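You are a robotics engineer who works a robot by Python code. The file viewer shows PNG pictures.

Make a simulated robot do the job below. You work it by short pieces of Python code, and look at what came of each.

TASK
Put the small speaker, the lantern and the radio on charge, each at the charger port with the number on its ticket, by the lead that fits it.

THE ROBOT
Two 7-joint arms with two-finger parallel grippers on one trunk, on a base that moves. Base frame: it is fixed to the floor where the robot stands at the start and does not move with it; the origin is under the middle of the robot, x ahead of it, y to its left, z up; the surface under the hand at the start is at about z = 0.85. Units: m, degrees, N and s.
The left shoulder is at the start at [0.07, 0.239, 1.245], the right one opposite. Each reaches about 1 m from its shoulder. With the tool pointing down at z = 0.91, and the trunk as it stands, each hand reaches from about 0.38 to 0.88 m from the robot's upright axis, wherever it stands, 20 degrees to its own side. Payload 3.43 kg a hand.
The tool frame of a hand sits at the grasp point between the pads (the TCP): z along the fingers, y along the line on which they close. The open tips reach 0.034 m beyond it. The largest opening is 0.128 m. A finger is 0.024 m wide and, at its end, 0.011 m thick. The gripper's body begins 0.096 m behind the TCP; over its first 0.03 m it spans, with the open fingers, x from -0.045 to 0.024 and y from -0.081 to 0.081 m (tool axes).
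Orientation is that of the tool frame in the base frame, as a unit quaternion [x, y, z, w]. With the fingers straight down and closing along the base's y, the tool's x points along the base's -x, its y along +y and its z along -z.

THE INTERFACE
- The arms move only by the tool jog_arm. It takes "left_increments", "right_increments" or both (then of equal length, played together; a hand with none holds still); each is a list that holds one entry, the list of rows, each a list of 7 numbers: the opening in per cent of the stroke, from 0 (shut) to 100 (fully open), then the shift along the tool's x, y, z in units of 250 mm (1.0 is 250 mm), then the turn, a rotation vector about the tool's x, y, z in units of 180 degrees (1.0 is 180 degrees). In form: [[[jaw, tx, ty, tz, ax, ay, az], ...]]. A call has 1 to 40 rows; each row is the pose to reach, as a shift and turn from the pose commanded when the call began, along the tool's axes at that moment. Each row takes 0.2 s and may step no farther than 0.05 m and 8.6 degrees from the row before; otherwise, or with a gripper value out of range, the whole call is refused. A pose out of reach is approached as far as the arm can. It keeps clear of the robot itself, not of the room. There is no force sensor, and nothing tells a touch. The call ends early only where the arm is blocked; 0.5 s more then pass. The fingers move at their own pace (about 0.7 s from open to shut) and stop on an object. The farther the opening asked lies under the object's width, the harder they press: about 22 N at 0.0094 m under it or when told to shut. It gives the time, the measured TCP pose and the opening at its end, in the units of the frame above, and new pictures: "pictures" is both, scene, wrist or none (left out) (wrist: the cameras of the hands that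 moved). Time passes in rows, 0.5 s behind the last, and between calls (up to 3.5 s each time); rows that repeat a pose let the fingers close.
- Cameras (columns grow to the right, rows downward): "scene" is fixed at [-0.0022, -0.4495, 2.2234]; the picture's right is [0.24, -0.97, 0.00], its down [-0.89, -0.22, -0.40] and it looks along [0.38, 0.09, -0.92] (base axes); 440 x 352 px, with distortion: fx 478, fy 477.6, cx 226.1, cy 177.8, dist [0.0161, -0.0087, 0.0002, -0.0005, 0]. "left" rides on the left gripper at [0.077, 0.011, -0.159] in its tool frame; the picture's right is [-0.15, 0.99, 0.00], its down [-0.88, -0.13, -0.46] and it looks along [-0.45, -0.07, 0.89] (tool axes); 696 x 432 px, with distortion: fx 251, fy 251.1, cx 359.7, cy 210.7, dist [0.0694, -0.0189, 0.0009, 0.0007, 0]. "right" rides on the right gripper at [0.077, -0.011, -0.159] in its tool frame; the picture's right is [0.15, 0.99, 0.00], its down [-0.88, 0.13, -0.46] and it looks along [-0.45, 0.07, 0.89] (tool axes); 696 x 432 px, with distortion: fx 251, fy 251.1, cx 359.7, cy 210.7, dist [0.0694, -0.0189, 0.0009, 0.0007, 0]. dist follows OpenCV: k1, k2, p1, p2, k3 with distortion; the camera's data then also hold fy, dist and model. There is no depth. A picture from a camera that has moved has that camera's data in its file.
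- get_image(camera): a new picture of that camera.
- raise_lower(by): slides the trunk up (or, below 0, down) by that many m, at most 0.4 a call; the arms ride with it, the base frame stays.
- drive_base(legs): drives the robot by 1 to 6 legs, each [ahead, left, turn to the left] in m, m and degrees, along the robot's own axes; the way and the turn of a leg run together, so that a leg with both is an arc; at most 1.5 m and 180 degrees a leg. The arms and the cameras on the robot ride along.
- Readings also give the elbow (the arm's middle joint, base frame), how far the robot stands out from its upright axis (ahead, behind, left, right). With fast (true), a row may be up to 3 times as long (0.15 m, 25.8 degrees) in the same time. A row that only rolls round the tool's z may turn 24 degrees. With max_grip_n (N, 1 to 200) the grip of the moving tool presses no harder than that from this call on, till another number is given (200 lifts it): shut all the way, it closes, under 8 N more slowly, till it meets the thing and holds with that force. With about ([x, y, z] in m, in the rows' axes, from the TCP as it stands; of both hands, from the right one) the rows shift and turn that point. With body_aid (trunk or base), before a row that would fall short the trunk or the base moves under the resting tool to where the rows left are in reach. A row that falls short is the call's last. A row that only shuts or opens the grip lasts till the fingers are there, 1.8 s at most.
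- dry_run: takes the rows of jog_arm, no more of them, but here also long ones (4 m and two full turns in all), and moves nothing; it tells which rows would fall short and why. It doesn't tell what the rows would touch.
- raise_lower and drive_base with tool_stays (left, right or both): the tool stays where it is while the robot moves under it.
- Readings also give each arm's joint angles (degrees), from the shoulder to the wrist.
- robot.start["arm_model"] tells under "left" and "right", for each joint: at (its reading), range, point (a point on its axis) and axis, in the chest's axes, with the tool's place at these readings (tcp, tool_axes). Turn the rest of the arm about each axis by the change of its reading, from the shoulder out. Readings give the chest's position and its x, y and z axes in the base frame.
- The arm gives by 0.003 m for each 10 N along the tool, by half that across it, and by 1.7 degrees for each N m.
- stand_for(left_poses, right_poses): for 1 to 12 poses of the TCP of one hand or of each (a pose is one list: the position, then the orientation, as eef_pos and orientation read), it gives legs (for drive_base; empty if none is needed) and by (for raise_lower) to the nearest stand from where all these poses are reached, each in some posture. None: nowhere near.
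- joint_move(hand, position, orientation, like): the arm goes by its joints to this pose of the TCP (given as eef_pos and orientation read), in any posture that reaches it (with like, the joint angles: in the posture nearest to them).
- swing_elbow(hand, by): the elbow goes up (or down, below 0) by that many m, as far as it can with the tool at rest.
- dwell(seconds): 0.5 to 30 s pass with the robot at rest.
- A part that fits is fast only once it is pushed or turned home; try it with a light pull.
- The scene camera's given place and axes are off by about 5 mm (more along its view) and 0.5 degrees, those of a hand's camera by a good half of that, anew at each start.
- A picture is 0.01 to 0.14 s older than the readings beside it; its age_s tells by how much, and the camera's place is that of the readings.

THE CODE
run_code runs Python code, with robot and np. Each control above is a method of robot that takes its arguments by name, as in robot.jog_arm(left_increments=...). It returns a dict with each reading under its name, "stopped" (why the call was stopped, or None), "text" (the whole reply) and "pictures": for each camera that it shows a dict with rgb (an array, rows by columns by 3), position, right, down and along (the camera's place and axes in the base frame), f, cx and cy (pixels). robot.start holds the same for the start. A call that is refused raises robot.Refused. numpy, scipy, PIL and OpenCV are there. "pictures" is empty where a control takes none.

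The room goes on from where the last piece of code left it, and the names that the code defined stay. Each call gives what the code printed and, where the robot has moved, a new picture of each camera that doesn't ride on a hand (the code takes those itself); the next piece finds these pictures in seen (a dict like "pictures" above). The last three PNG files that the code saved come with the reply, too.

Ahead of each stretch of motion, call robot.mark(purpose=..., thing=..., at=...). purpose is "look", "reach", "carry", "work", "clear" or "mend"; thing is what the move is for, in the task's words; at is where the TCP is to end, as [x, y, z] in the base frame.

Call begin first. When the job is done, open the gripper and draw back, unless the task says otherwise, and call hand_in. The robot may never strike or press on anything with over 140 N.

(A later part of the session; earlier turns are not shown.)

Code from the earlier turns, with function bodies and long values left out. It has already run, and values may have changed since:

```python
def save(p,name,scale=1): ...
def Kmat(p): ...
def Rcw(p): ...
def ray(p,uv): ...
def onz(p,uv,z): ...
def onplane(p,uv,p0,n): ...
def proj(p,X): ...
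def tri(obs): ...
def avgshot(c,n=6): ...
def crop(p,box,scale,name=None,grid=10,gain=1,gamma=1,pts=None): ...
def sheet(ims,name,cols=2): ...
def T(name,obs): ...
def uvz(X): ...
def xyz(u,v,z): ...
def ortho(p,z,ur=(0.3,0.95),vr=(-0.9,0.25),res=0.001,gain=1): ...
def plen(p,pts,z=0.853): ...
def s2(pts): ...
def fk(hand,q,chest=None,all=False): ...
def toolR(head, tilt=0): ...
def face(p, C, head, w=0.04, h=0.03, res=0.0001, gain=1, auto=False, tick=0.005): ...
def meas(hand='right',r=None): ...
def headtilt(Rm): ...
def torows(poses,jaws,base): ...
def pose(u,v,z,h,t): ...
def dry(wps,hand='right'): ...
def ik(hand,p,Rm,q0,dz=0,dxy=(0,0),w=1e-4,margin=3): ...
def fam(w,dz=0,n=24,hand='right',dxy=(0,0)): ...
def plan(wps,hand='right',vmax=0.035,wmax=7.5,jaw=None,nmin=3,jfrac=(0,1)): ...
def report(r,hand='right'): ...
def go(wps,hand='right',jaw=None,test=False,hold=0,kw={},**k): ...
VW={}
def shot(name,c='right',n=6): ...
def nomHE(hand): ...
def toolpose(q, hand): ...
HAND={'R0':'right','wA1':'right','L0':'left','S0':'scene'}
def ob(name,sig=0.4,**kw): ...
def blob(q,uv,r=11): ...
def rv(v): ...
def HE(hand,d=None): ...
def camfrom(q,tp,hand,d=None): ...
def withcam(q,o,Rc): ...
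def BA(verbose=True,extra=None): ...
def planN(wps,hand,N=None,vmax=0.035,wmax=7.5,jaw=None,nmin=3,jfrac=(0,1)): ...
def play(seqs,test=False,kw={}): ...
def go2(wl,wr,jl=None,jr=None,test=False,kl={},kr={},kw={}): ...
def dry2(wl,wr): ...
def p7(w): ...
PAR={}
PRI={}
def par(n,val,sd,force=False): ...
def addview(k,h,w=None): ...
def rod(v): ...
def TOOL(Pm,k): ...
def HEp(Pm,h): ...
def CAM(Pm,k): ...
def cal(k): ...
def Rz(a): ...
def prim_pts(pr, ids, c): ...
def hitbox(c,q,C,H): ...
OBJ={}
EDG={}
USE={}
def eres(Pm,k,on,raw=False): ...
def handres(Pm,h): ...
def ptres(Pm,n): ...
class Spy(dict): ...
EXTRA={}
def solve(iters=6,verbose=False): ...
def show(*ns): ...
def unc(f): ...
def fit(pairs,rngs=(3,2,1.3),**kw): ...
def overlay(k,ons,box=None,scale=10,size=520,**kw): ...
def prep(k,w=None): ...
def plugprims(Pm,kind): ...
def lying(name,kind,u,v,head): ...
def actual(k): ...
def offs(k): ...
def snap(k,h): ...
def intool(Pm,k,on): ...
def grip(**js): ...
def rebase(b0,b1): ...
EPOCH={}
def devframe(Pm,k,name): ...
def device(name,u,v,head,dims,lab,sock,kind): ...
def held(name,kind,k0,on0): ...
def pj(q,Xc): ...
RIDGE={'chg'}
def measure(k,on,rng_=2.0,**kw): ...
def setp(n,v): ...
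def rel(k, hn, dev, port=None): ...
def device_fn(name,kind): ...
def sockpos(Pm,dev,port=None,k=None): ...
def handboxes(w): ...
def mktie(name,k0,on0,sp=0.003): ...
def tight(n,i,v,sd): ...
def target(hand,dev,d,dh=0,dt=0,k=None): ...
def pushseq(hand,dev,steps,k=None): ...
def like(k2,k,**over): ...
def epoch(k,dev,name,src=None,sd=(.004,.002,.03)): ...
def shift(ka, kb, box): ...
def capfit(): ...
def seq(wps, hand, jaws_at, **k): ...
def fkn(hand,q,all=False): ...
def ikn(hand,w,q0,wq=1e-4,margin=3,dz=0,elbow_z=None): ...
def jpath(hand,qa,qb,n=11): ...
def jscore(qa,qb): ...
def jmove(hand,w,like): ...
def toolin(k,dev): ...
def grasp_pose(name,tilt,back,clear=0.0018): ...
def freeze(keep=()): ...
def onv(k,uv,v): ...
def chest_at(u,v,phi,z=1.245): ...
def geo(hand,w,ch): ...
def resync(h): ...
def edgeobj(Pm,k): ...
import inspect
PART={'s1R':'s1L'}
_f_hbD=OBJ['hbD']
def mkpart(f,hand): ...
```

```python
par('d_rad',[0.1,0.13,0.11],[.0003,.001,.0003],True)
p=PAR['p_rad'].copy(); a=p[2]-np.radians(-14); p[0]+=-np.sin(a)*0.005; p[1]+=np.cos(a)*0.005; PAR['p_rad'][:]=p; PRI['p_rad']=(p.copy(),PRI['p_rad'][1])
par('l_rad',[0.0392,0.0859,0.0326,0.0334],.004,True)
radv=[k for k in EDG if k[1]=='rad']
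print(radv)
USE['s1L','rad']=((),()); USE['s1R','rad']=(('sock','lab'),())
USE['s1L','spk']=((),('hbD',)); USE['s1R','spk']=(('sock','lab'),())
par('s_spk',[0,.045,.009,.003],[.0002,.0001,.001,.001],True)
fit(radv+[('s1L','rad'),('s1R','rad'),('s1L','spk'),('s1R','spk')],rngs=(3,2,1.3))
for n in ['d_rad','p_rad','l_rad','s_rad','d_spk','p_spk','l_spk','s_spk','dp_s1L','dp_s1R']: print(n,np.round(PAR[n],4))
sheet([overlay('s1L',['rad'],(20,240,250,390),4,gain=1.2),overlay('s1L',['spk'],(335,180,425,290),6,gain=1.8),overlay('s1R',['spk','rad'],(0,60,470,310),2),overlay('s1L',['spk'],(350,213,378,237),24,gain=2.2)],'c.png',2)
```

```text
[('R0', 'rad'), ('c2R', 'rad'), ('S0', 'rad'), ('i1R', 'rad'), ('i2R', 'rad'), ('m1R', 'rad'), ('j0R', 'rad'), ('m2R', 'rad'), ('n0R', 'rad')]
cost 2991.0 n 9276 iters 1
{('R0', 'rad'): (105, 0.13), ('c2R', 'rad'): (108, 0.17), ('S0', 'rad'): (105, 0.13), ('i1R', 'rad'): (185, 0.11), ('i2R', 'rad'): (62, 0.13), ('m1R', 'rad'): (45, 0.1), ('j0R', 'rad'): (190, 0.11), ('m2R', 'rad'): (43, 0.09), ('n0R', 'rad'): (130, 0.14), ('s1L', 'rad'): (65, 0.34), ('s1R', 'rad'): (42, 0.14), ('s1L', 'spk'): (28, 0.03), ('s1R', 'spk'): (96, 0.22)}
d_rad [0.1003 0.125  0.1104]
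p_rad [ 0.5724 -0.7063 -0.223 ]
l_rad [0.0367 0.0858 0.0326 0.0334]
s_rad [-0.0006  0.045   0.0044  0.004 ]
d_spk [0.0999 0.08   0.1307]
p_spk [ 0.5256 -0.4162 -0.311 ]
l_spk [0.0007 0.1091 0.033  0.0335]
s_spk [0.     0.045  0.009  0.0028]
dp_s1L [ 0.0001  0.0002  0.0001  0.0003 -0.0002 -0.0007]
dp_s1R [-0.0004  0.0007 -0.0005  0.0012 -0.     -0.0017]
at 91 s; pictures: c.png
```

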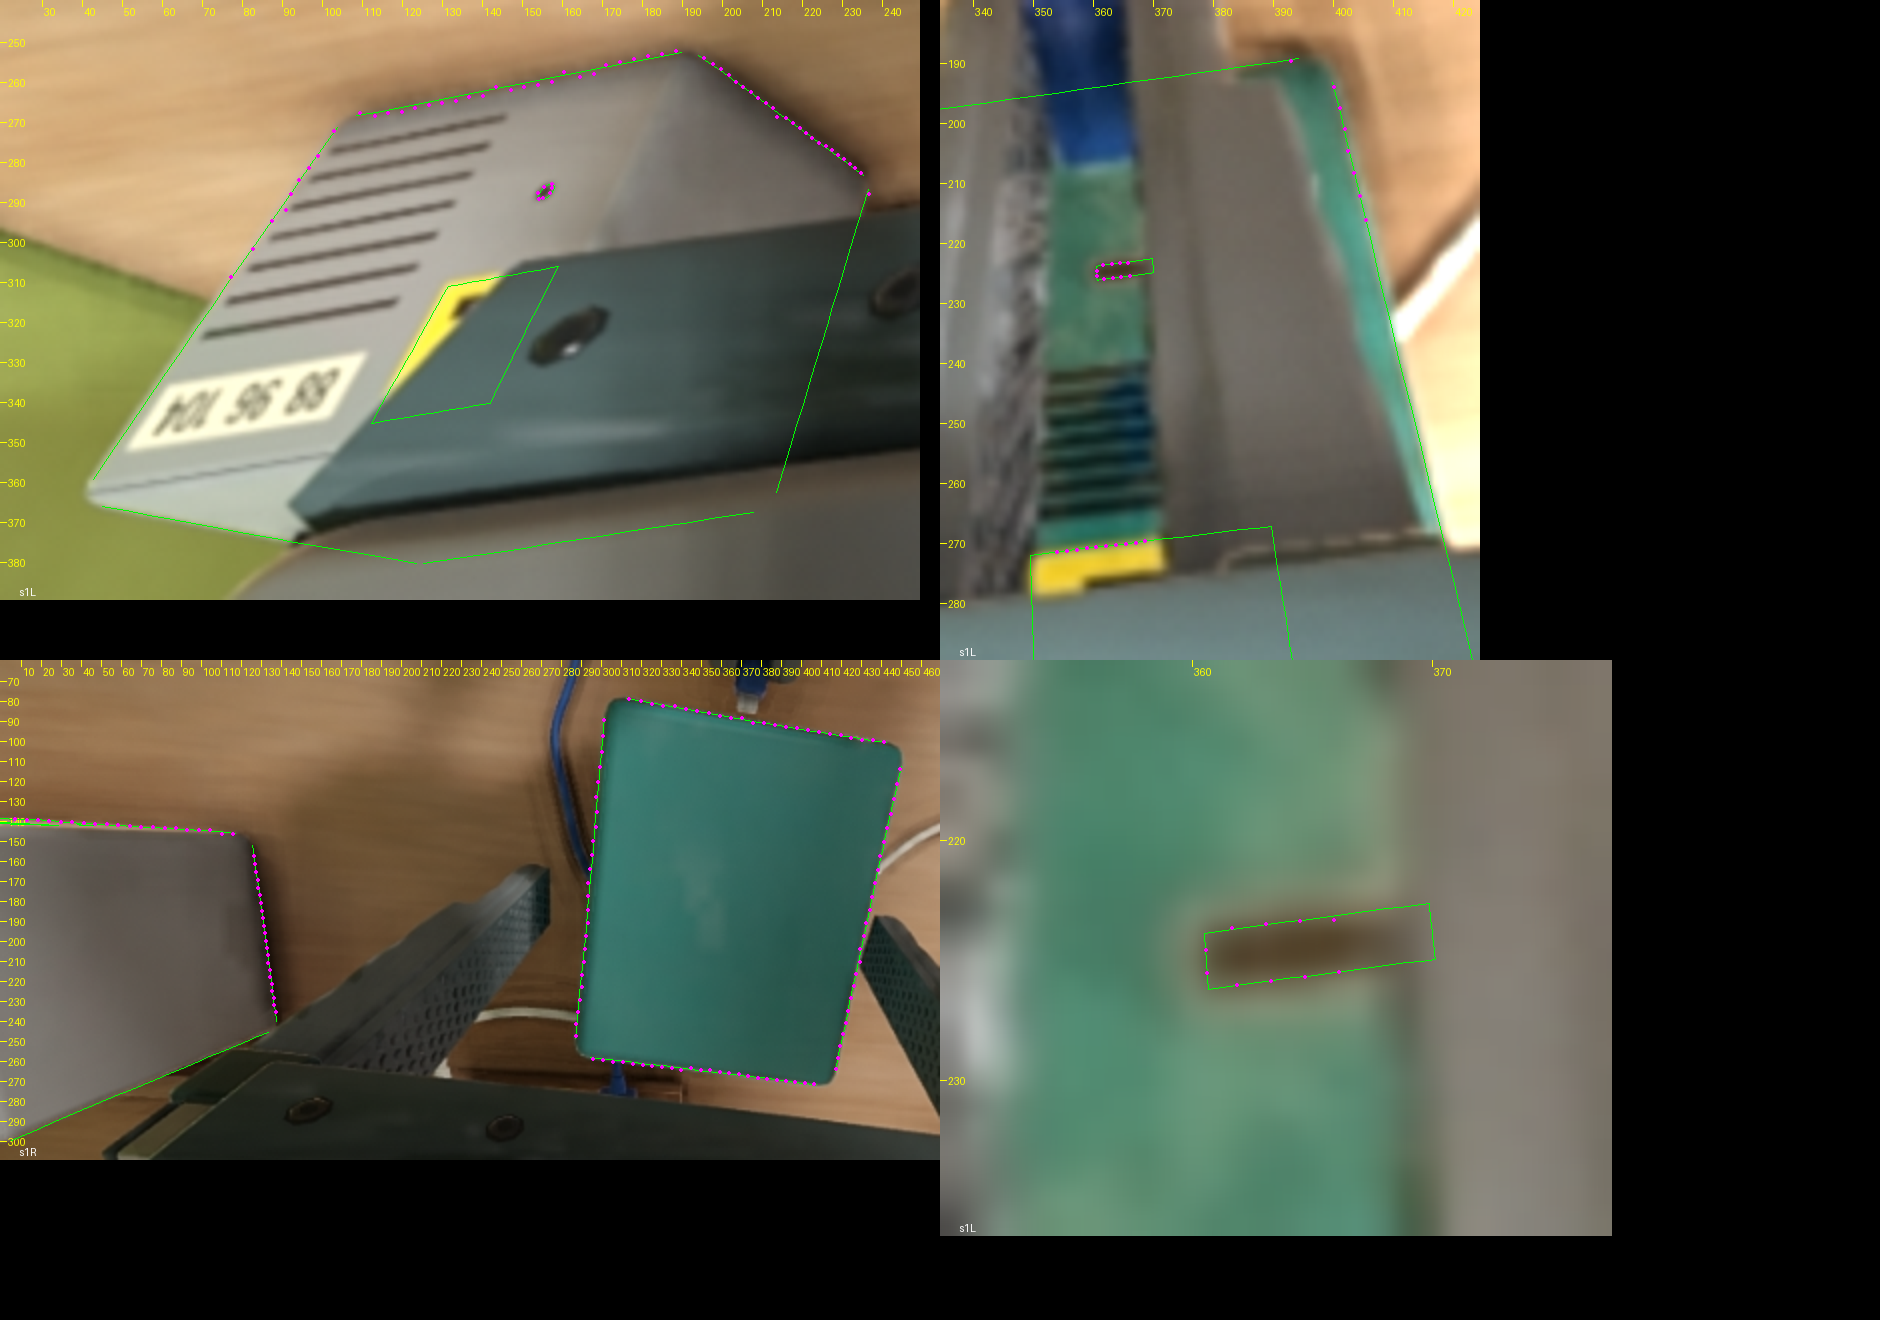

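```python
PRI['d_rad']=(np.array([.1,.125,.11]),np.array([.0003]*3))
print(PAR['l_lan'],PAR['s_lan'],PAR['s_chg'],PAR['dA'],PAR['dB'])
def looset(name,k0,on0,sx=.001,sz=.001,sp=.03):
    f=OBJ[name]
    def tie(Pm):
        O1,R1,_=f(Pm,k0); O0,R0,_=OBJ[on0](Pm,k0); e=R0.T@(O1-O0); return np.array([e[0]/sx,e[2]/sz,(R0.T@R1)[2,0]/sp])
    EXTRA['tie_'+name]=tie
looset('hbD','bD2v','bD2')
PRI['h_hbD']=(PRI['h_hbD'][0],np.array([.003,.0006,.003,.005,.04,.01]))
USE['s1R','hbD']=((('body',0),('body',1),('body',2),('body',3),('tip',5),('tip',7)),())
USE['s1L','hbD']=(('tip',('body',0),('body',1),('body',2),('body',3),('body',8),('body',9),('body',10),('body',11)),())
fit([('s1R','hbD'),('s1L','hbD')],rngs=(2,1.3))
print({k:{pn:np.unique(v[0][:,0],return_counts=True) for pn,v in EDG[k,'hbD'].items()} for k in('s1R','s1L')})
print(np.round(PAR['h_hbD'],4),unc(lambda Pm:Pm['h_hbD'])[1].round(4),np.round(PAR['dC'],4))
print(EXTRA['tie_hbD'](PAR))
r_=rel('s1L','hbD','spk'); toolin('s1R','spk'); print(offs('s1L'),offs('s1R'))
sheet([overlay('s1L',['hbD'],(335,160,385,220),12,gain=2.2),overlay('s1R',['hbD'],(350,25,405,95),10,gain=2.0)],'c.png')
```

```text
[0.0003 0.085  0.033  0.0336] [-0.0001  0.0449  0.0055  0.006 ] [-0.0002  0.045   0.0139  0.0064] [0.0303 0.0181 0.0119 0.0077 0.0123 0.0046] [0.0304 0.0132 0.0122 0.008  0.0055 0.0055]
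cost 3003.3 n 9306 iters 4
{('s1R', 'hbD'): (24, 0.13), ('s1L', 'hbD'): (6, 0.05)}
{'s1R': {'body': (array([ 5.,  8., 11.]), array([7, 2, 2])), 'tip': (array([0., 3., 6.]), array([4, 4, 5]))}, 's1L': {'body': (array([4.]), array([6]))}}
[-0.0156 -0.0006  0.0397  0.0003  0.0176 -0.0125] [0. 0. 0. 0. 0. 0.] [0.0301 0.0131 0.0121 0.0057 0.0085 0.0029]
[ 0.2307  0.3019 -0.5864]
s1L hbD in spk None mm/deg [-28.47   0.03  -2.     0.03   0.3   -0.89] sd [0.13 0.59 0.25 0.29 0.98 0.42]
tcp in spk [69.7 -2.3 99. ] heading diff 0.11
[-0.0005  0.0014 -0.0008 -0.1462  0.0119] [-0.     -0.0022  0.0003  0.1413 -0.0048]
at 91 s; pictures: c.png
```

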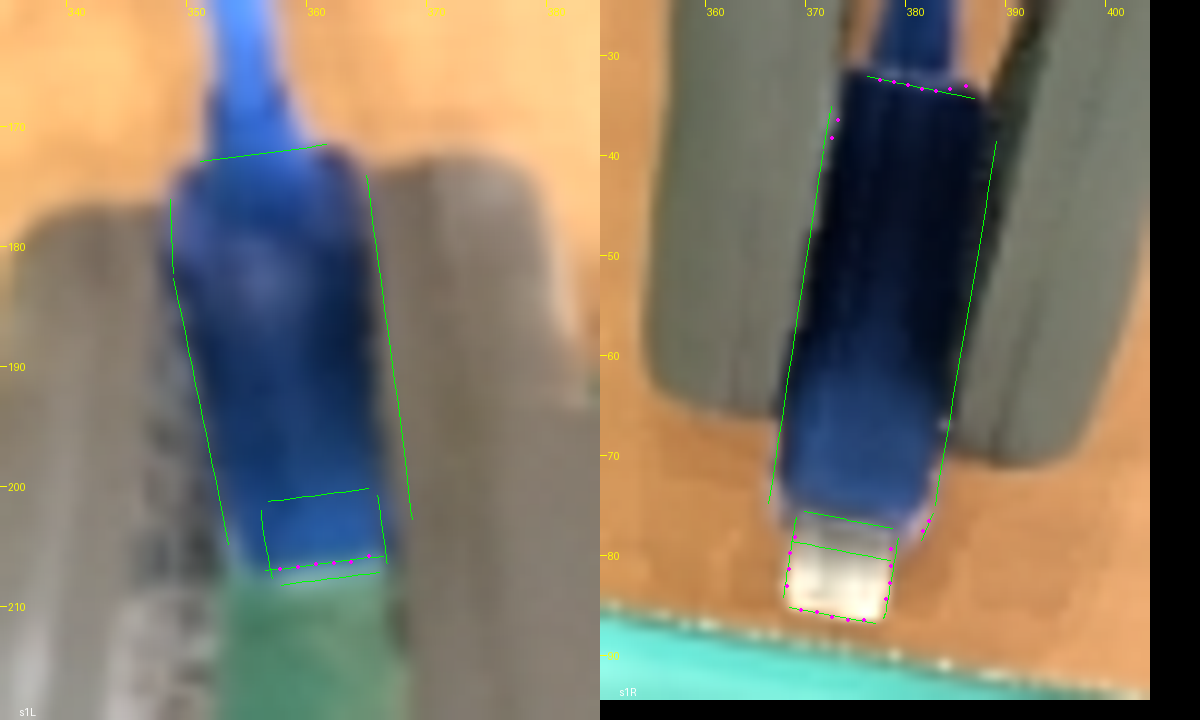

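```python
wl=target('left','spk',[18.3,-0.3,1.8]); wr=target('right','spk',[0,1.3,0])
robot.mark(purpose='carry',thing='blue lead plug to the small speaker, speaker steadied',at=[float(x) for x in xyz(*wl[:3])])
Wl,Jl=planN([wl],'left',5); Wr,Jr=planN([wr],'right',5,jaw=48,jfrac=(0,0.9))
r=play({'left':(Wl,Jl),'right':(Wr,Jr)})
if r:
    snap('s2L','left'); snap('s2R','right'); PART['s2R']='s2L'
    for k in('s2L','s2R'): epoch(k,'spk','p_spk2')
    sheet([overlay('s2L',['spk','hbD'],(345,190,380,225),16,gain=2.2),crop(VW['s2L'],(345,190,380,225),16,gain=2.2),overlay('s2R',['spk','hbD'],(280,30,470,290),3),overlay('s2R',['spk','hbD'],(350,40,405,100),10,gain=2)],'c.png')
```

```text
t=92.8 stopped None | meas uvz [ 0.4875 -0.4132  0.9257] head/tilt/roll [-17.9   21.     0.04] | cmd [  0.4872  -0.4139   0.9263 -17.85    21.    ] | grip 0.0121 | q [105.3, 13.1, -125.0, 128.0, -116.4, 69.3, -48.1] elbow [0.4859, -0.291, 1.3389] chest z 1.2452
t=92.8 stopped None | meas uvz [ 0.595  -0.4226  0.9496] head/tilt/roll [-17.5  -15.09  -0.12] | cmd [  0.5951  -0.4196   0.948  -17.85   -15.    ] | grip 0.0799 | q [85.7, 0.3, -93.8, 67.4, -80.2, 93.2, -123.7] elbow [0.2493, -0.7543, 1.2117] chest z 1.2452
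at 93 s; pictures: scene, c.png
```

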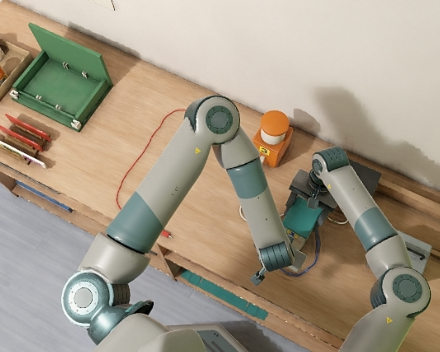

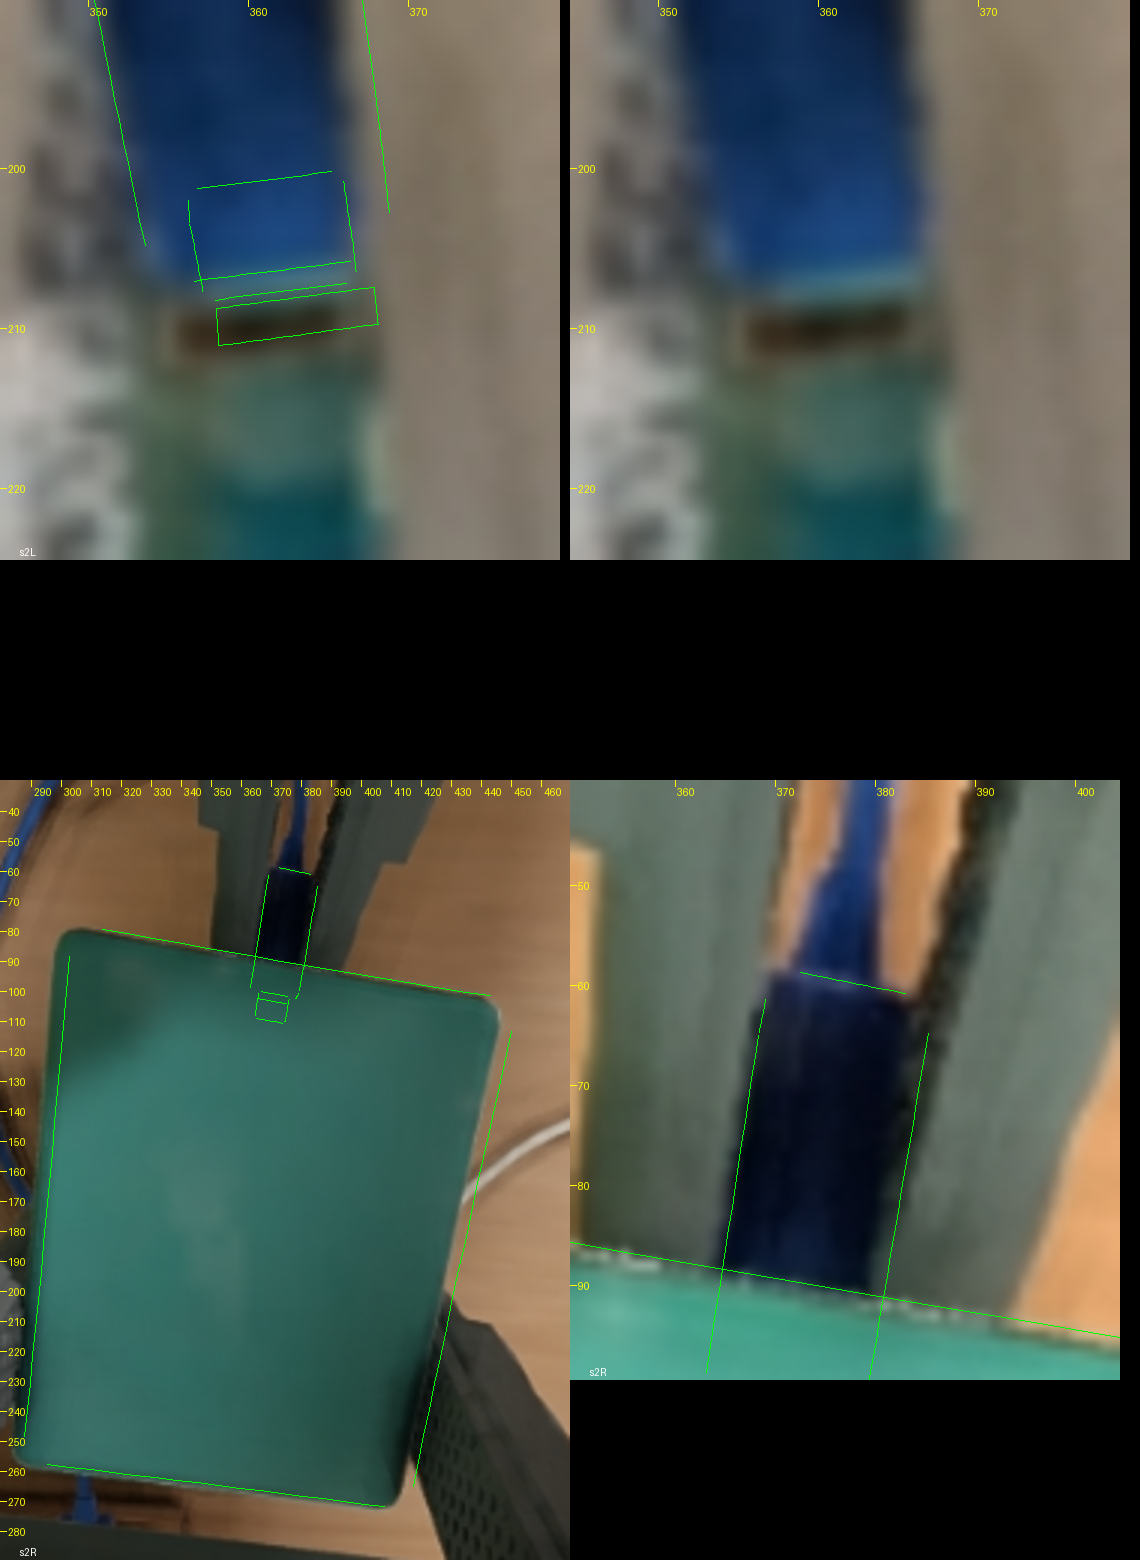

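```python
def devframe(Pm,k,name):
    p=Pm[EPOCH.get((k,name),'p_'+name)]
    if len(p)==3: return xyz(p[0],p[1],Pm['ztab'][0]),Rz(p[2])
    return xyz(p[0],p[1],Pm['ztab'][0]+p[3]),Rz(p[2])@rod(np.array([p[4],p[5],0]))
p=PAR['p_spk'].copy(); p[1]-=0.0023
par('p_spk2',np.r_[p,0,0,0],[.002,.002,.02,.001,.01,.01],True)
PRI['l_spk']=(np.array([0,.109,.033,.0335]),np.array([.0003,.004,.0005,.004]))
USE['s2L','spk']=((),('hbD',)); USE['s2R','spk']=(('sock','lab'),()); USE['s2L','rad']=((),()); USE['s2R','rad']=(('sock','lab'),())
USE['s2R','hbD']=((('body',0),('body',1),('body',2),('body',3),'tip'),('spk',))
par('_tmp',[0],1); del PAR['_tmp'],PRI['_tmp']
fit([('s2L','rad'),('s2R','rad'),('s2R','spk'),('s2R','hbD')],rngs=(3,))
fit([('s2L','rad'),('s2R','rad'),('s2R','spk'),('s2L','spk'),('s2R','hbD')],rngs=(2,1.3))
for n in ['p_spk','p_spk2','l_spk','s_spk','dp_s2L','dp_s2R','h_hbD']: print(n,np.round(PAR[n],4))
r_=rel('s2L','hbD','spk'); toolin('s2R','spk'); print(offs('s2L'),offs('s2R'))
sheet([overlay('s2L',['spk','hbD'],(345,190,380,225),16,gain=2.2),overlay('s2L',['spk'],(310,170,430,290),5,gain=1.8),overlay('s2R',['spk','hbD'],(270,30,470,290),3),overlay('s2R',['spk','hbD'],(350,40,405,100),10,gain=2)],'c.png')
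```

```text
cost 3167.0 n 9544 iters 4
{('s2L', 'rad'): (98, 0.34), ('s2R', 'rad'): (49, 0.11), ('s2R', 'spk'): (82, 0.25), ('s2R', 'hbD'): (9, 0.69)}
cost 3131.8 n 9577 iters 3
{('s2L', 'rad'): (91, 0.21), ('s2R', 'rad'): (47, 0.12), ('s2R', 'spk'): (82, 0.28), ('s2L', 'spk'): (42, 0.13), ('s2R', 'hbD'): (9, 0.12)}
p_spk [ 0.5256 -0.4162 -0.3108]
p_spk2 [ 0.5264 -0.4189 -0.308  -0.     -0.0075 -0.0088]
l_spk [0.0001 0.1092 0.033  0.0334]
s_spk [0.0001 0.045  0.0083 0.0027]
dp_s2L [-0.     -0.0003 -0.0002  0.0004  0.0008 -0.0006]
dp_s2R [-0.0002  0.0009 -0.0003  0.0009  0.0003 -0.0011]
h_hbD [-0.0157 -0.0004  0.0398  0.0004  0.0157 -0.0196]
s2L hbD in spk None mm/deg [-10.42   2.25   0.54   0.47   0.81  -1.41] sd [0.21 0.37 0.29 0.32 0.98 0.33]
tcp in spk [69.  -0.  98.8] heading diff -0.01
[-0.0002  0.0008 -0.0001 -0.0849 -0.0967] [-0.0006 -0.0029  0.0006  0.1947 -0.1347]
at 93 s; pictures: c.png
```

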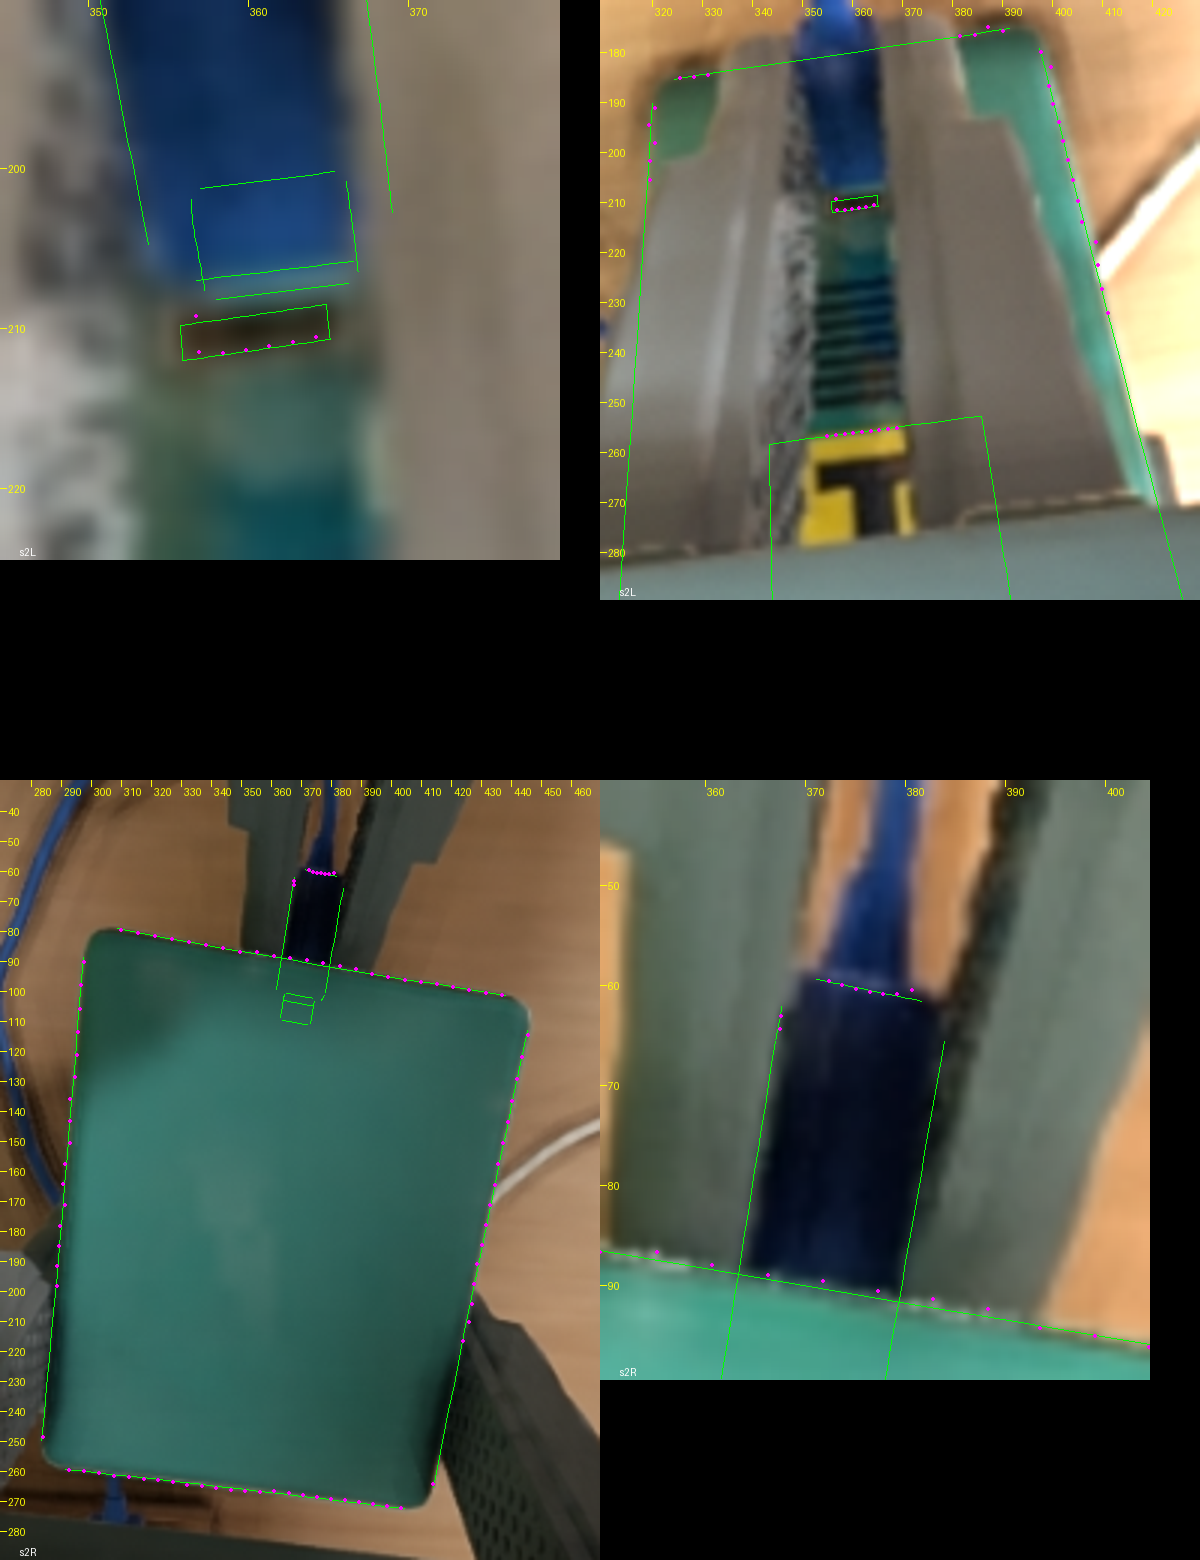

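```python
robot.mark(purpose='work',thing='blue lead plug into the small speaker',at=[float(x) for x in xyz(*target('left','spk',[12,-1.8,-0.2])[:3])])
r=play({'left':pushseq('left','spk',[[1,-1.0,-0.1],[2.0,-1.8,-0.2]])})
def both(n,dev,pn,src=None,sd=None):
    snap(n+'L','left'); snap(n+'R','right'); PART[n+'R']=n+'L'
    if pn not in PAR: par(pn,PAR[src],sd)
    for k in(n+'L',n+'R'): EPOCH[k,dev]=pn
both('s3','spk','p_spk2')
prs=like('s3L','s2L')+like('s3R','s2R'); USE['s3R','hbD']=USE['s2R','hbD']
fit(prs+[('s3R','hbD')],rngs=(2,1.3))
r_=rel('s3L','hbD','spk'); print(offs('s3L'),offs('s3R'),np.round(PAR['p_spk2'],4))
sheet([overlay('s3L',['spk','hbD'],(345,190,380,225),16,gain=2.2),crop(VW['s3L'],(345,190,380,225),16,gain=2.2),overlay('s3L',['spk'],(310,170,430,290),5,gain=1.8),overlay('s3R',['spk','hbD'],(350,40,405,100),10,gain=2)],'c.png')
```

```text
t=93.5 stopped None | meas uvz [ 0.4889 -0.4157  0.9268] head/tilt/roll [-17.9   20.89   0.02] | cmd [  0.4891  -0.4158   0.9261 -17.85    21.    ] | grip 0.0121 | q [105.3, 13.0, -124.9, 127.6, -116.1, 69.2, -48.4] elbow [0.4805, -0.2936, 1.3386] chest z 1.2452
cost 3262.3 n 9851 iters 1
{('s3L', 'spk'): (45, 0.16), ('s3L', 'rad'): (92, 0.14), ('s3R', 'spk'): (82, 0.29), ('s3R', 'rad'): (46, 0.12), ('s3R', 'hbD'): (9, 0.23)}
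s3L hbD in spk None mm/deg [-8.72 -0.2   0.91  0.57  0.79 -1.55] sd [0.18 0.37 0.28 0.3  0.98 0.31]
[-0.0005  0.0003  0.0003 -0.0721 -0.1581] [-0.0006 -0.0026  0.0004  0.2172 -0.1342] [ 0.5264 -0.4187 -0.3076 -0.0002 -0.0083 -0.0086]
at 94 s; pictures: scene, c.png
```

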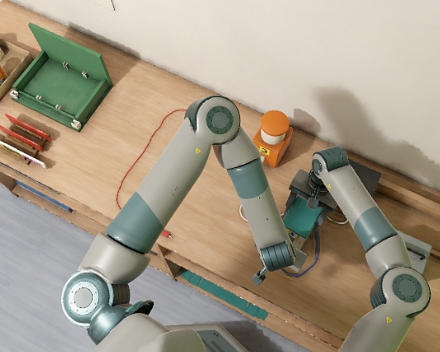

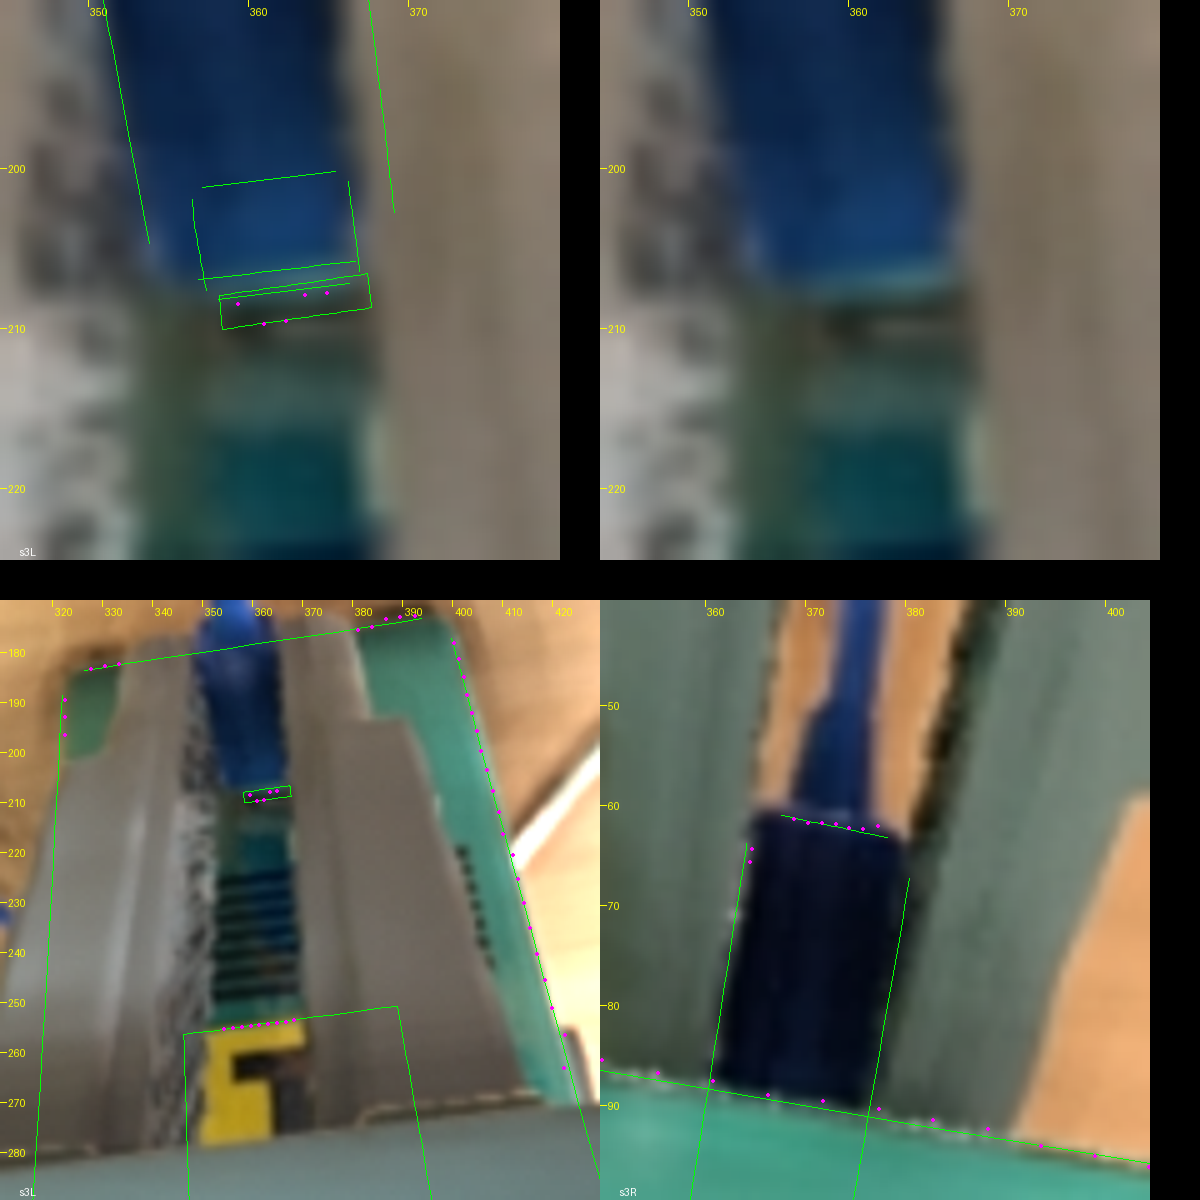

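```python
r=play({'left':pushseq('left','spk',[[0.8,0.1,-0.7],[1.8,0.1,-0.8],[3.5,0.1,-0.8],[6.0,0.1,-0.8]])})
both('s4','spk','p_spk4','p_spk2',[.001,.0006,.005,.0004,.004,.006])
prs=like('s4L','s2L',spk=(('sock',),('hbD',)))+like('s4R','s2R'); USE['s4R','hbD']=USE['s2R','hbD']
fit(prs+[('s4R','hbD')],rngs=(2,1.3))
r_=rel('s4L','hbD','spk'); print(offs('s4L'),offs('s4R'),np.round(PAR['p_spk4'],4))
sheet([overlay('s4L',['spk','hbD'],(345,190,380,225),16,gain=2.2),crop(VW['s4L'],(345,190,380,225),16,gain=2.2),overlay('s4L',['spk'],(310,160,430,280),5,gain=1.8),overlay('s4R',['spk','hbD'],(350,40,405,100),10,gain=2)],'c.png')
```

```text
t=94.7 stopped None | meas uvz [ 0.4926 -0.4161  0.9256] head/tilt/roll [-18.04  20.9   -0.07] | cmd [  0.4951  -0.4161   0.9253 -17.85    21.    ] | grip 0.0121 | q [105.3, 13.3, -125.0, 126.9, -115.9, 68.6, -49.4] elbow [0.4814, -0.2893, 1.3372] chest z 1.2448
cost 3388.8 n 10121 iters 2
{('s4L', 'spk'): (41, 0.12), ('s4L', 'rad'): (92, 0.18), ('s4R', 'spk'): (81, 0.25), ('s4R', 'rad'): (47, 0.13), ('s4R', 'hbD'): (9, 0.22)}
s4L hbD in spk None mm/deg [-5.71 -0.34 -0.01  0.59  0.8  -1.61] sd [0.2  0.36 0.27 0.3  0.98 0.3 ]
[-0.0028  0.0006  0.     -0.1884 -0.2213] [ 0.     -0.0025  0.0002  0.0553 -0.1473] [ 0.5269 -0.4185 -0.3087 -0.0005 -0.0098 -0.0081]
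at 95 s; pictures: scene, c.png
```

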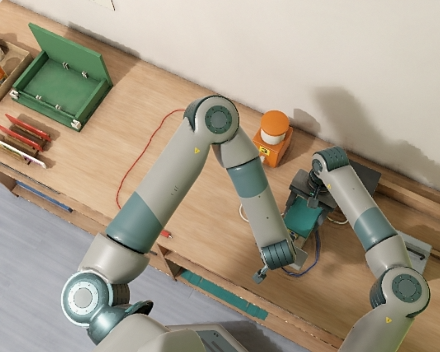

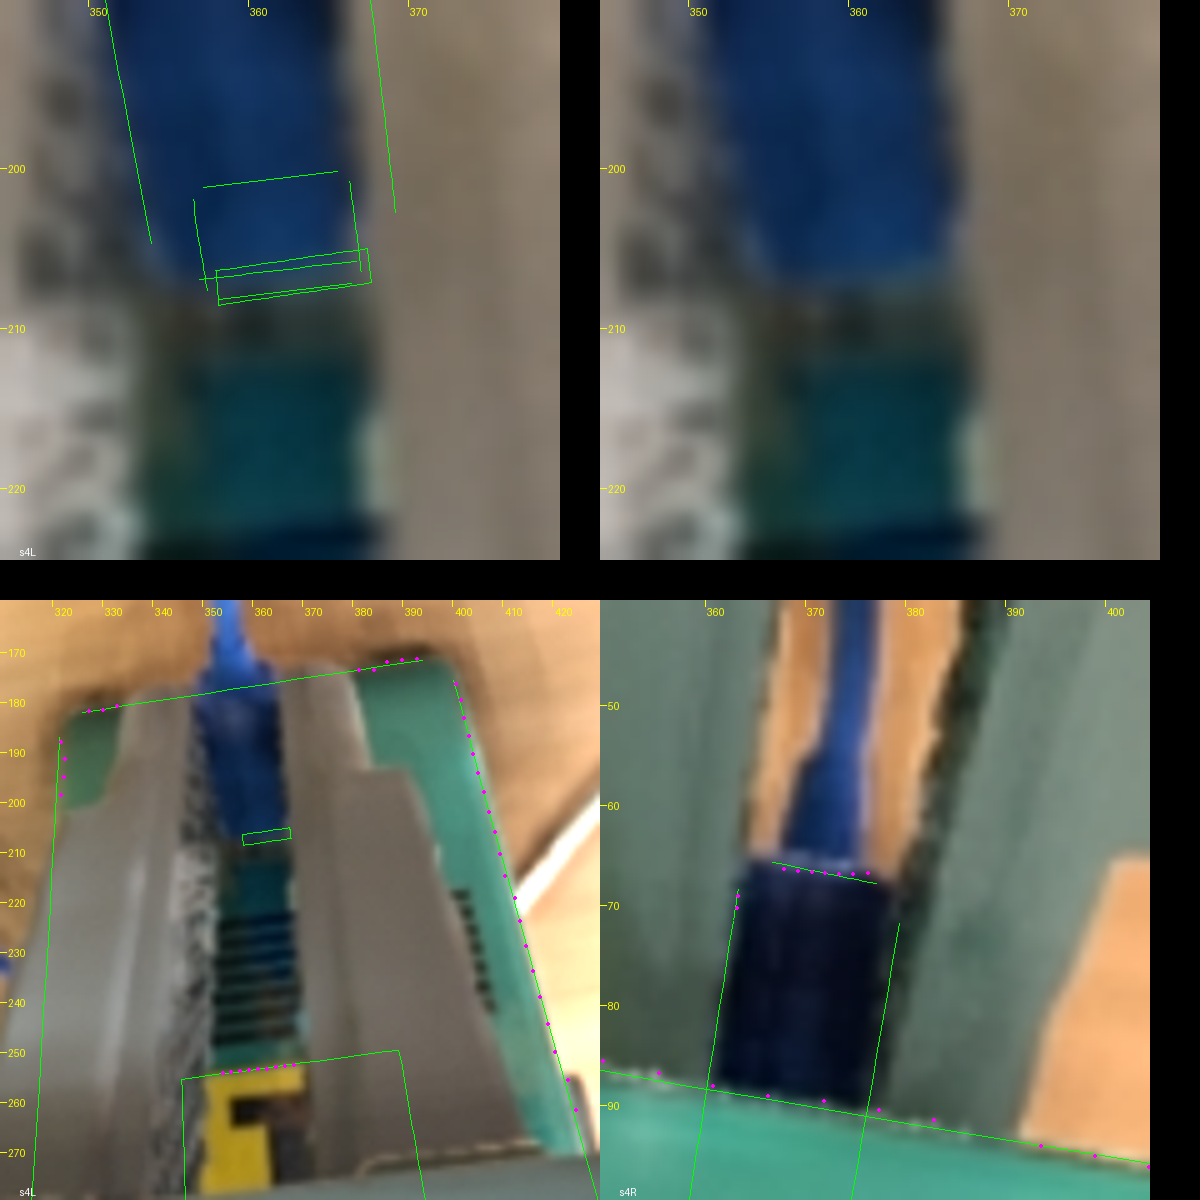

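```python
for k in ['i2R','i3R','i4R','i5R','i6R','i7R','i8R']:
    try: rel(k,'hwA','chg',3); print('   ',np.round(offs(k)*[1e3,1e3,1e3,1,1],2))
    except Exception as e: print(k,e)
for k in ['i2L','i3L','i4L','j1L','j2L','j3L','j4L']:
    try: rel(k,'hwD','lan'); print('   ',np.round(offs(k)*[1e3,1e3,1e3,1,1],2))
    except Exception as e: print(k,e)
for k in ['m1R','m2R','m3R','m4R','m5R','m6R']:
    try: rel(k,'hbA','chg',1); print('   ',np.round(offs(k)*[1e3,1e3,1e3,1,1],2))
    except Exception as e: print(k,e)
print(PAR['h_hwD'],PAR['h_hwA'],PAR['h_hbA'],PAR['h_hbD'])
```

```text
i2R hwA in chg 3 mm/deg [-9.74  0.39  0.54  0.02 -0.15  0.17] sd [0.21 0.15 0.2  0.28 0.18 0.33]
    [-0.81 -0.4  -0.08  0.35  0.06]
i3R hwA in chg 3 mm/deg [-5.91 -0.6  -0.26 -0.02  0.14  0.2 ] sd [0.66 0.63 0.64 0.29 0.19 0.34]
    [-1.91 -1.06 -0.3   0.37 -0.22]
i4R hwA in chg 3 mm/deg [-4.46 -0.69 -1.43  0.13  0.44  0.18] sd [0.65 0.63 0.64 0.29 0.19 0.34]
    [-4.29 -1.24 -1.64  0.35 -0.52]
i5R hwA in chg 3 mm/deg [ 0.09 -0.31  0.23 -0.13  0.48  0.07] sd [2.11 0.8  0.64 0.29 0.19 0.44]
    [-4.02 -0.94 -0.25  0.27 -0.57]
i6R hwA in chg 3 mm/deg [ 1.04 -0.45  0.05 -0.03  0.61  0.16] sd [2.11 0.8  0.64 0.29 0.19 0.44]
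    [-4.59 -1.18 -0.37  0.36 -0.69]
i7R hwA in chg 3 mm/deg [ 1.39 -0.29 -0.17 -0.06  0.76  0.11] sd [2.11 0.8  0.64 0.29 0.19 0.44]
    [-6.17 -1.   -0.52  0.3  -0.84]
i8R hwA in chg 3 mm/deg [ 0.75 -0.26 -0.09 -0.13 -0.08 -0.21] sd [0.71 0.65 0.64 0.29 0.19 0.34]
    [-0.15 -1.09 -0.44  0.28  0.  ]
i2L hwD in lan None mm/deg [-10.5    0.86  -1.01   0.01  -0.     0.08] sd [0.32 0.21 0.19 0.29 0.18 0.31]
    [-1.84 -1.03  0.57  0.17 -0.03]
i3L hwD in lan None mm/deg [-6.68  0.58  0.76 -0.06  0.36 -0.  ] sd [4.06 2.11 0.64 0.29 0.18 1.75]
    [-3.52 -0.2   1.59 -0.01 -0.4 ]
i4L hwD in lan None mm/deg [-2.25 -0.6   1.24 -0.04  0.32 -0.01] sd [10.02 10.03  0.64  0.29  0.18 11.46]
    [-3.1  -1.34  2.25 -0.01 -0.35]
j1L hwD in lan None mm/deg [-5.68 -0.06  0.24 -0.03  0.07  0.19] sd [0.33 0.22 0.2  0.29 0.18 0.32]
    [-1.44 -1.    1.11  0.08 -0.1 ]
j2L hwD in lan None mm/deg [2.05 0.52 0.34 0.05 0.58 0.26] sd [4.06 2.1  0.64 0.29 0.18 1.75]
    [-5.45 -0.42  1.59  0.13 -0.62]
j3L hwD in lan None mm/deg [ 1.63  0.34  0.65 -0.01  0.9  -0.02] sd [4.06 2.1  0.64 0.29 0.18 1.75]
    [-7.9  -0.86  2.08 -0.02 -0.94]
j4L hwD in lan None mm/deg [-1.68  1.56  1.04 -0.17  0.11 -0.04] sd [4.06 2.1  0.64 0.29 0.18 1.75]
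    [-0.66  0.33  1.53 -0.03 -0.15]
m1R hbA in chg 1 mm/deg [-13.57  -2.99   1.17  -0.    -0.25  -0.17] sd [0.2  0.16 0.18 0.28 0.17 0.34]
    [ 0.3  -3.04 -0.37 -0.05  0.22]
m2R hbA in chg 1 mm/deg [-9.45  1.51  0.06  0.   -0.26 -0.18] sd [0.2  0.16 0.18 0.28 0.17 0.34]
    [ 0.57 -1.21  0.01 -0.06  0.24]
m3R hbA in chg 1 mm/deg [-7.09  0.75 -0.11  0.05  0.13 -0.07] sd [0.65 0.64 0.63 0.29 0.18 0.34]
    [-2.86 -0.68  0.33  0.06 -0.15]
m4R hbA in chg 1 mm/deg [-4.45  0.55 -0.09 -0.02  0.48 -0.15] sd [0.65 0.64 0.64 0.29 0.18 0.34]
    [-4.03 -0.01  0.32 -0.03 -0.5 ]
m5R hbA in chg 1 mm/deg [ 0.68  1.39 -0.79  0.13  0.86 -0.09] sd [1.2  0.8  0.64 0.29 0.18 0.44]
    [-5.94  0.79 -0.3   0.03 -0.88]
m6R hbA in chg 1 mm/deg [ 0.88 -0.26 -0.55  0.11 -0.11  0.16] sd [0.65 0.64 0.63 0.29 0.18 0.34]
    [ 1.13 -0.19 -0.32  0.02  0.09]
[-0.0118 -0.0002  0.0426 -0.0002  0.0013  0.0012] [-0.0179  0.      0.0369  0.0002 -0.0008 -0.0003] [-0.0188  0.0001  0.0379 -0.0001 -0.0002  0.0002] [-0.0156 -0.0003  0.0398  0.0009  0.014  -0.022 ]
at 95 s; pictures: none, as the robot has not moved
```

```python
r=play({'left':pushseq('left','spk',[[1.5,0.1,0],[3.2,0.2,0],[5.0,0.2,0]])})
def chk(n,prev,pn,pprev):
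    both(n,'spk',pn,pprev,[.002,.0006,.005,.0006,.004,.01])
    prs=like(n+'L',prev+'L')+like(n+'R',prev+'R'); USE[n+'R','hbD']=USE['s2R','hbD']
    fit(prs+[(n+'R','hbD')],rngs=(3,2,1.3))
    r_=rel(n+'L','hbD','spk'); print(np.round(offs(n+'L')*[1e3,1e3,1e3,1,1],2),np.round(offs(n+'R')*[1e3,1e3,1e3,1,1],2),np.round(PAR[pn],4))
    sheet([overlay(n+'L',['spk','hbD'],(345,190,380,225),16,gain=2.2),crop(VW[n+'L'],(345,190,380,225),16,gain=2.2),overlay(n+'L',['spk'],(310,160,430,280),5,gain=1.8),overlay(n+'R',['spk','hbD'],(350,40,405,100),10,gain=2)],'c.png')
chk('s5','s4','p_spk5','p_spk4')
```

```text
t=95.8 stopped None | meas uvz [ 0.4972 -0.4163  0.9262] head/tilt/roll [-18.13  20.3   -0.03] | cmd [  0.5001  -0.4163   0.9253 -17.85    21.    ] | grip 0.0121 | q [105.3, 13.6, -125.0, 126.2, -115.3, 68.0, -50.7] elbow [0.4846, -0.2869, 1.3408] chest z 1.2447
cost 3520.3 n 10403 iters 1
{('s5L', 'spk'): (43, 0.17), ('s5L', 'rad'): (99, 0.2), ('s5R', 'spk'): (82, 0.29), ('s5R', 'rad'): (49, 0.17), ('s5R', 'hbD'): (9, 0.16)}
s5L hbD in spk None mm/deg [-3.29  0.34 -0.08  0.5   1.21 -1.72] sd [0.19 0.36 0.27 0.3  0.97 0.29]
[-3.68  0.47  0.34 -0.27 -0.65] [ 1.46 -3.4   0.46  0.08 -0.05] [ 0.5284 -0.4192 -0.3082 -0.0003 -0.0081 -0.0083]
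at 96 s; pictures: scene, c.png
```

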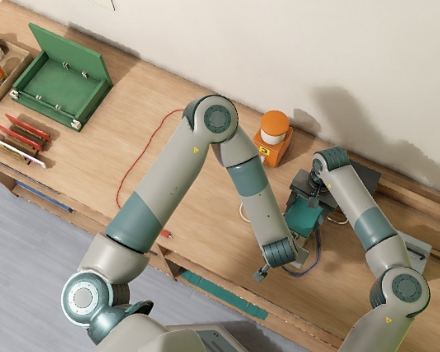

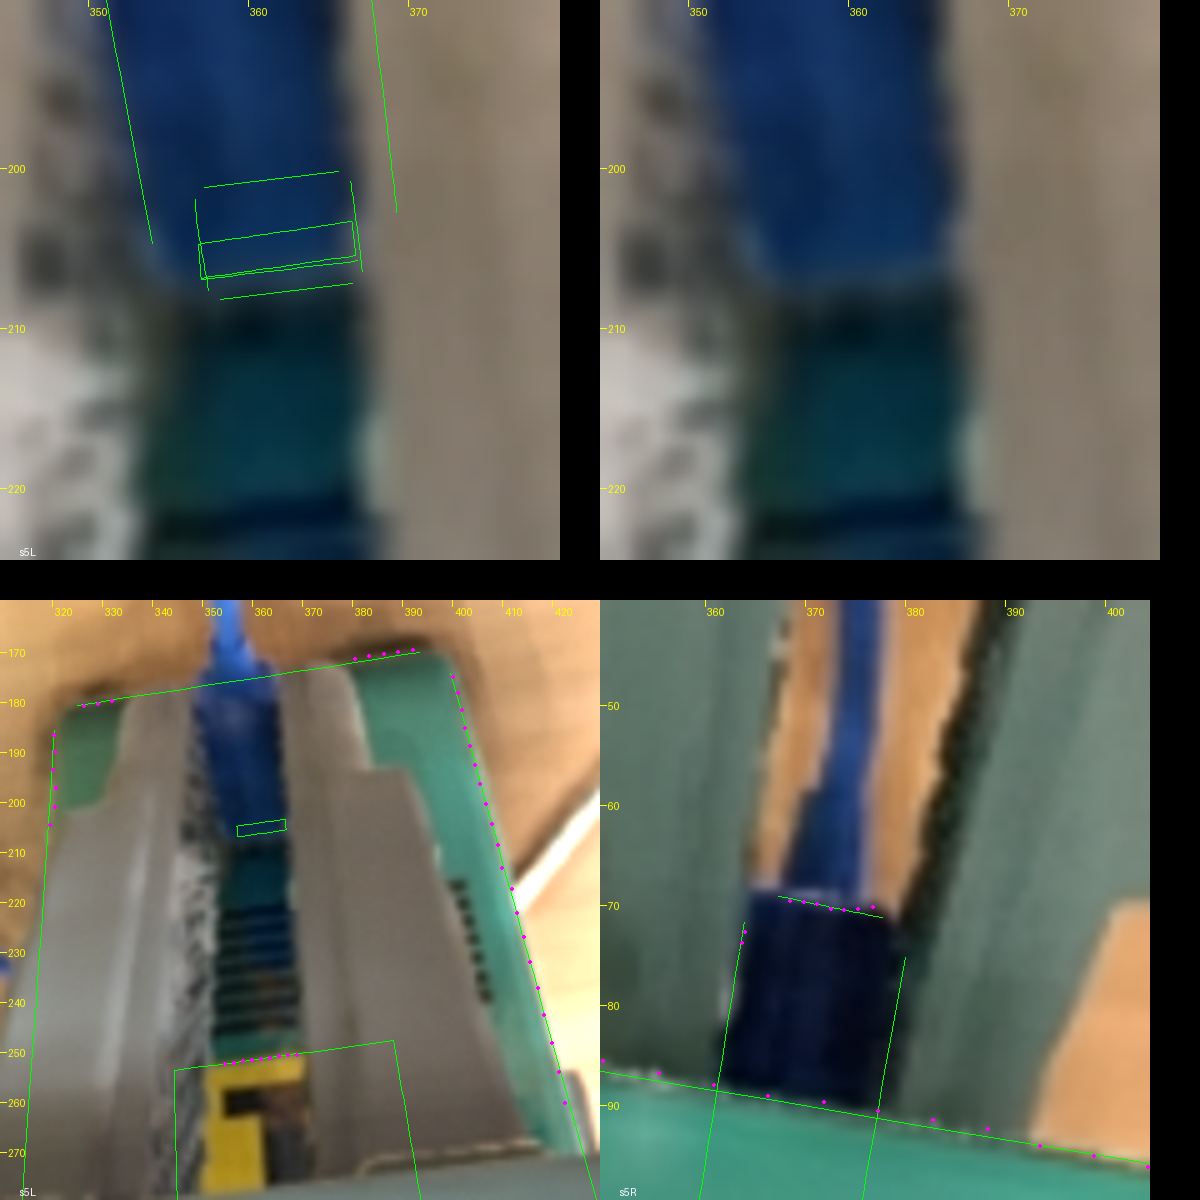

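```python
r=play({'left':pushseq('left','spk',[[2,0,0],[4.2,0,0],[6.3,0,0]])})
chk('s6','s5','p_spk6','p_spk5')
```

```text
t=96.8 stopped None | meas uvz [ 0.5002 -0.4173  0.9255] head/tilt/roll [-18.24  20.19  -0.03] | cmd [  0.5064  -0.4167   0.9253 -17.85    21.    ] | grip 0.0121 | q [105.4, 14.0, -125.0, 125.5, -114.8, 67.5, -51.9] elbow [0.4853, -0.2839, 1.3411] chest z 1.2447
cost 3657.6 n 10693 iters 1
{('s6L', 'spk'): (46, 0.15), ('s6L', 'rad'): (103, 0.23), ('s6R', 'spk'): (82, 0.24), ('s6R', 'rad'): (50, 0.08), ('s6R', 'hbD'): (9, 0.4)}
s6L hbD in spk None mm/deg [ 0.15  0.5   0.07  0.65  1.4  -1.64] sd [0.18 0.36 0.27 0.3  0.97 0.29]
[-5.45  0.54  0.55 -0.34 -0.87] [ 2.44 -3.73  0.57 -0.08  0.35] [ 0.5294 -0.4195 -0.3108 -0.0004 -0.0096 -0.0089]
at 97 s; pictures: scene, c.png
```

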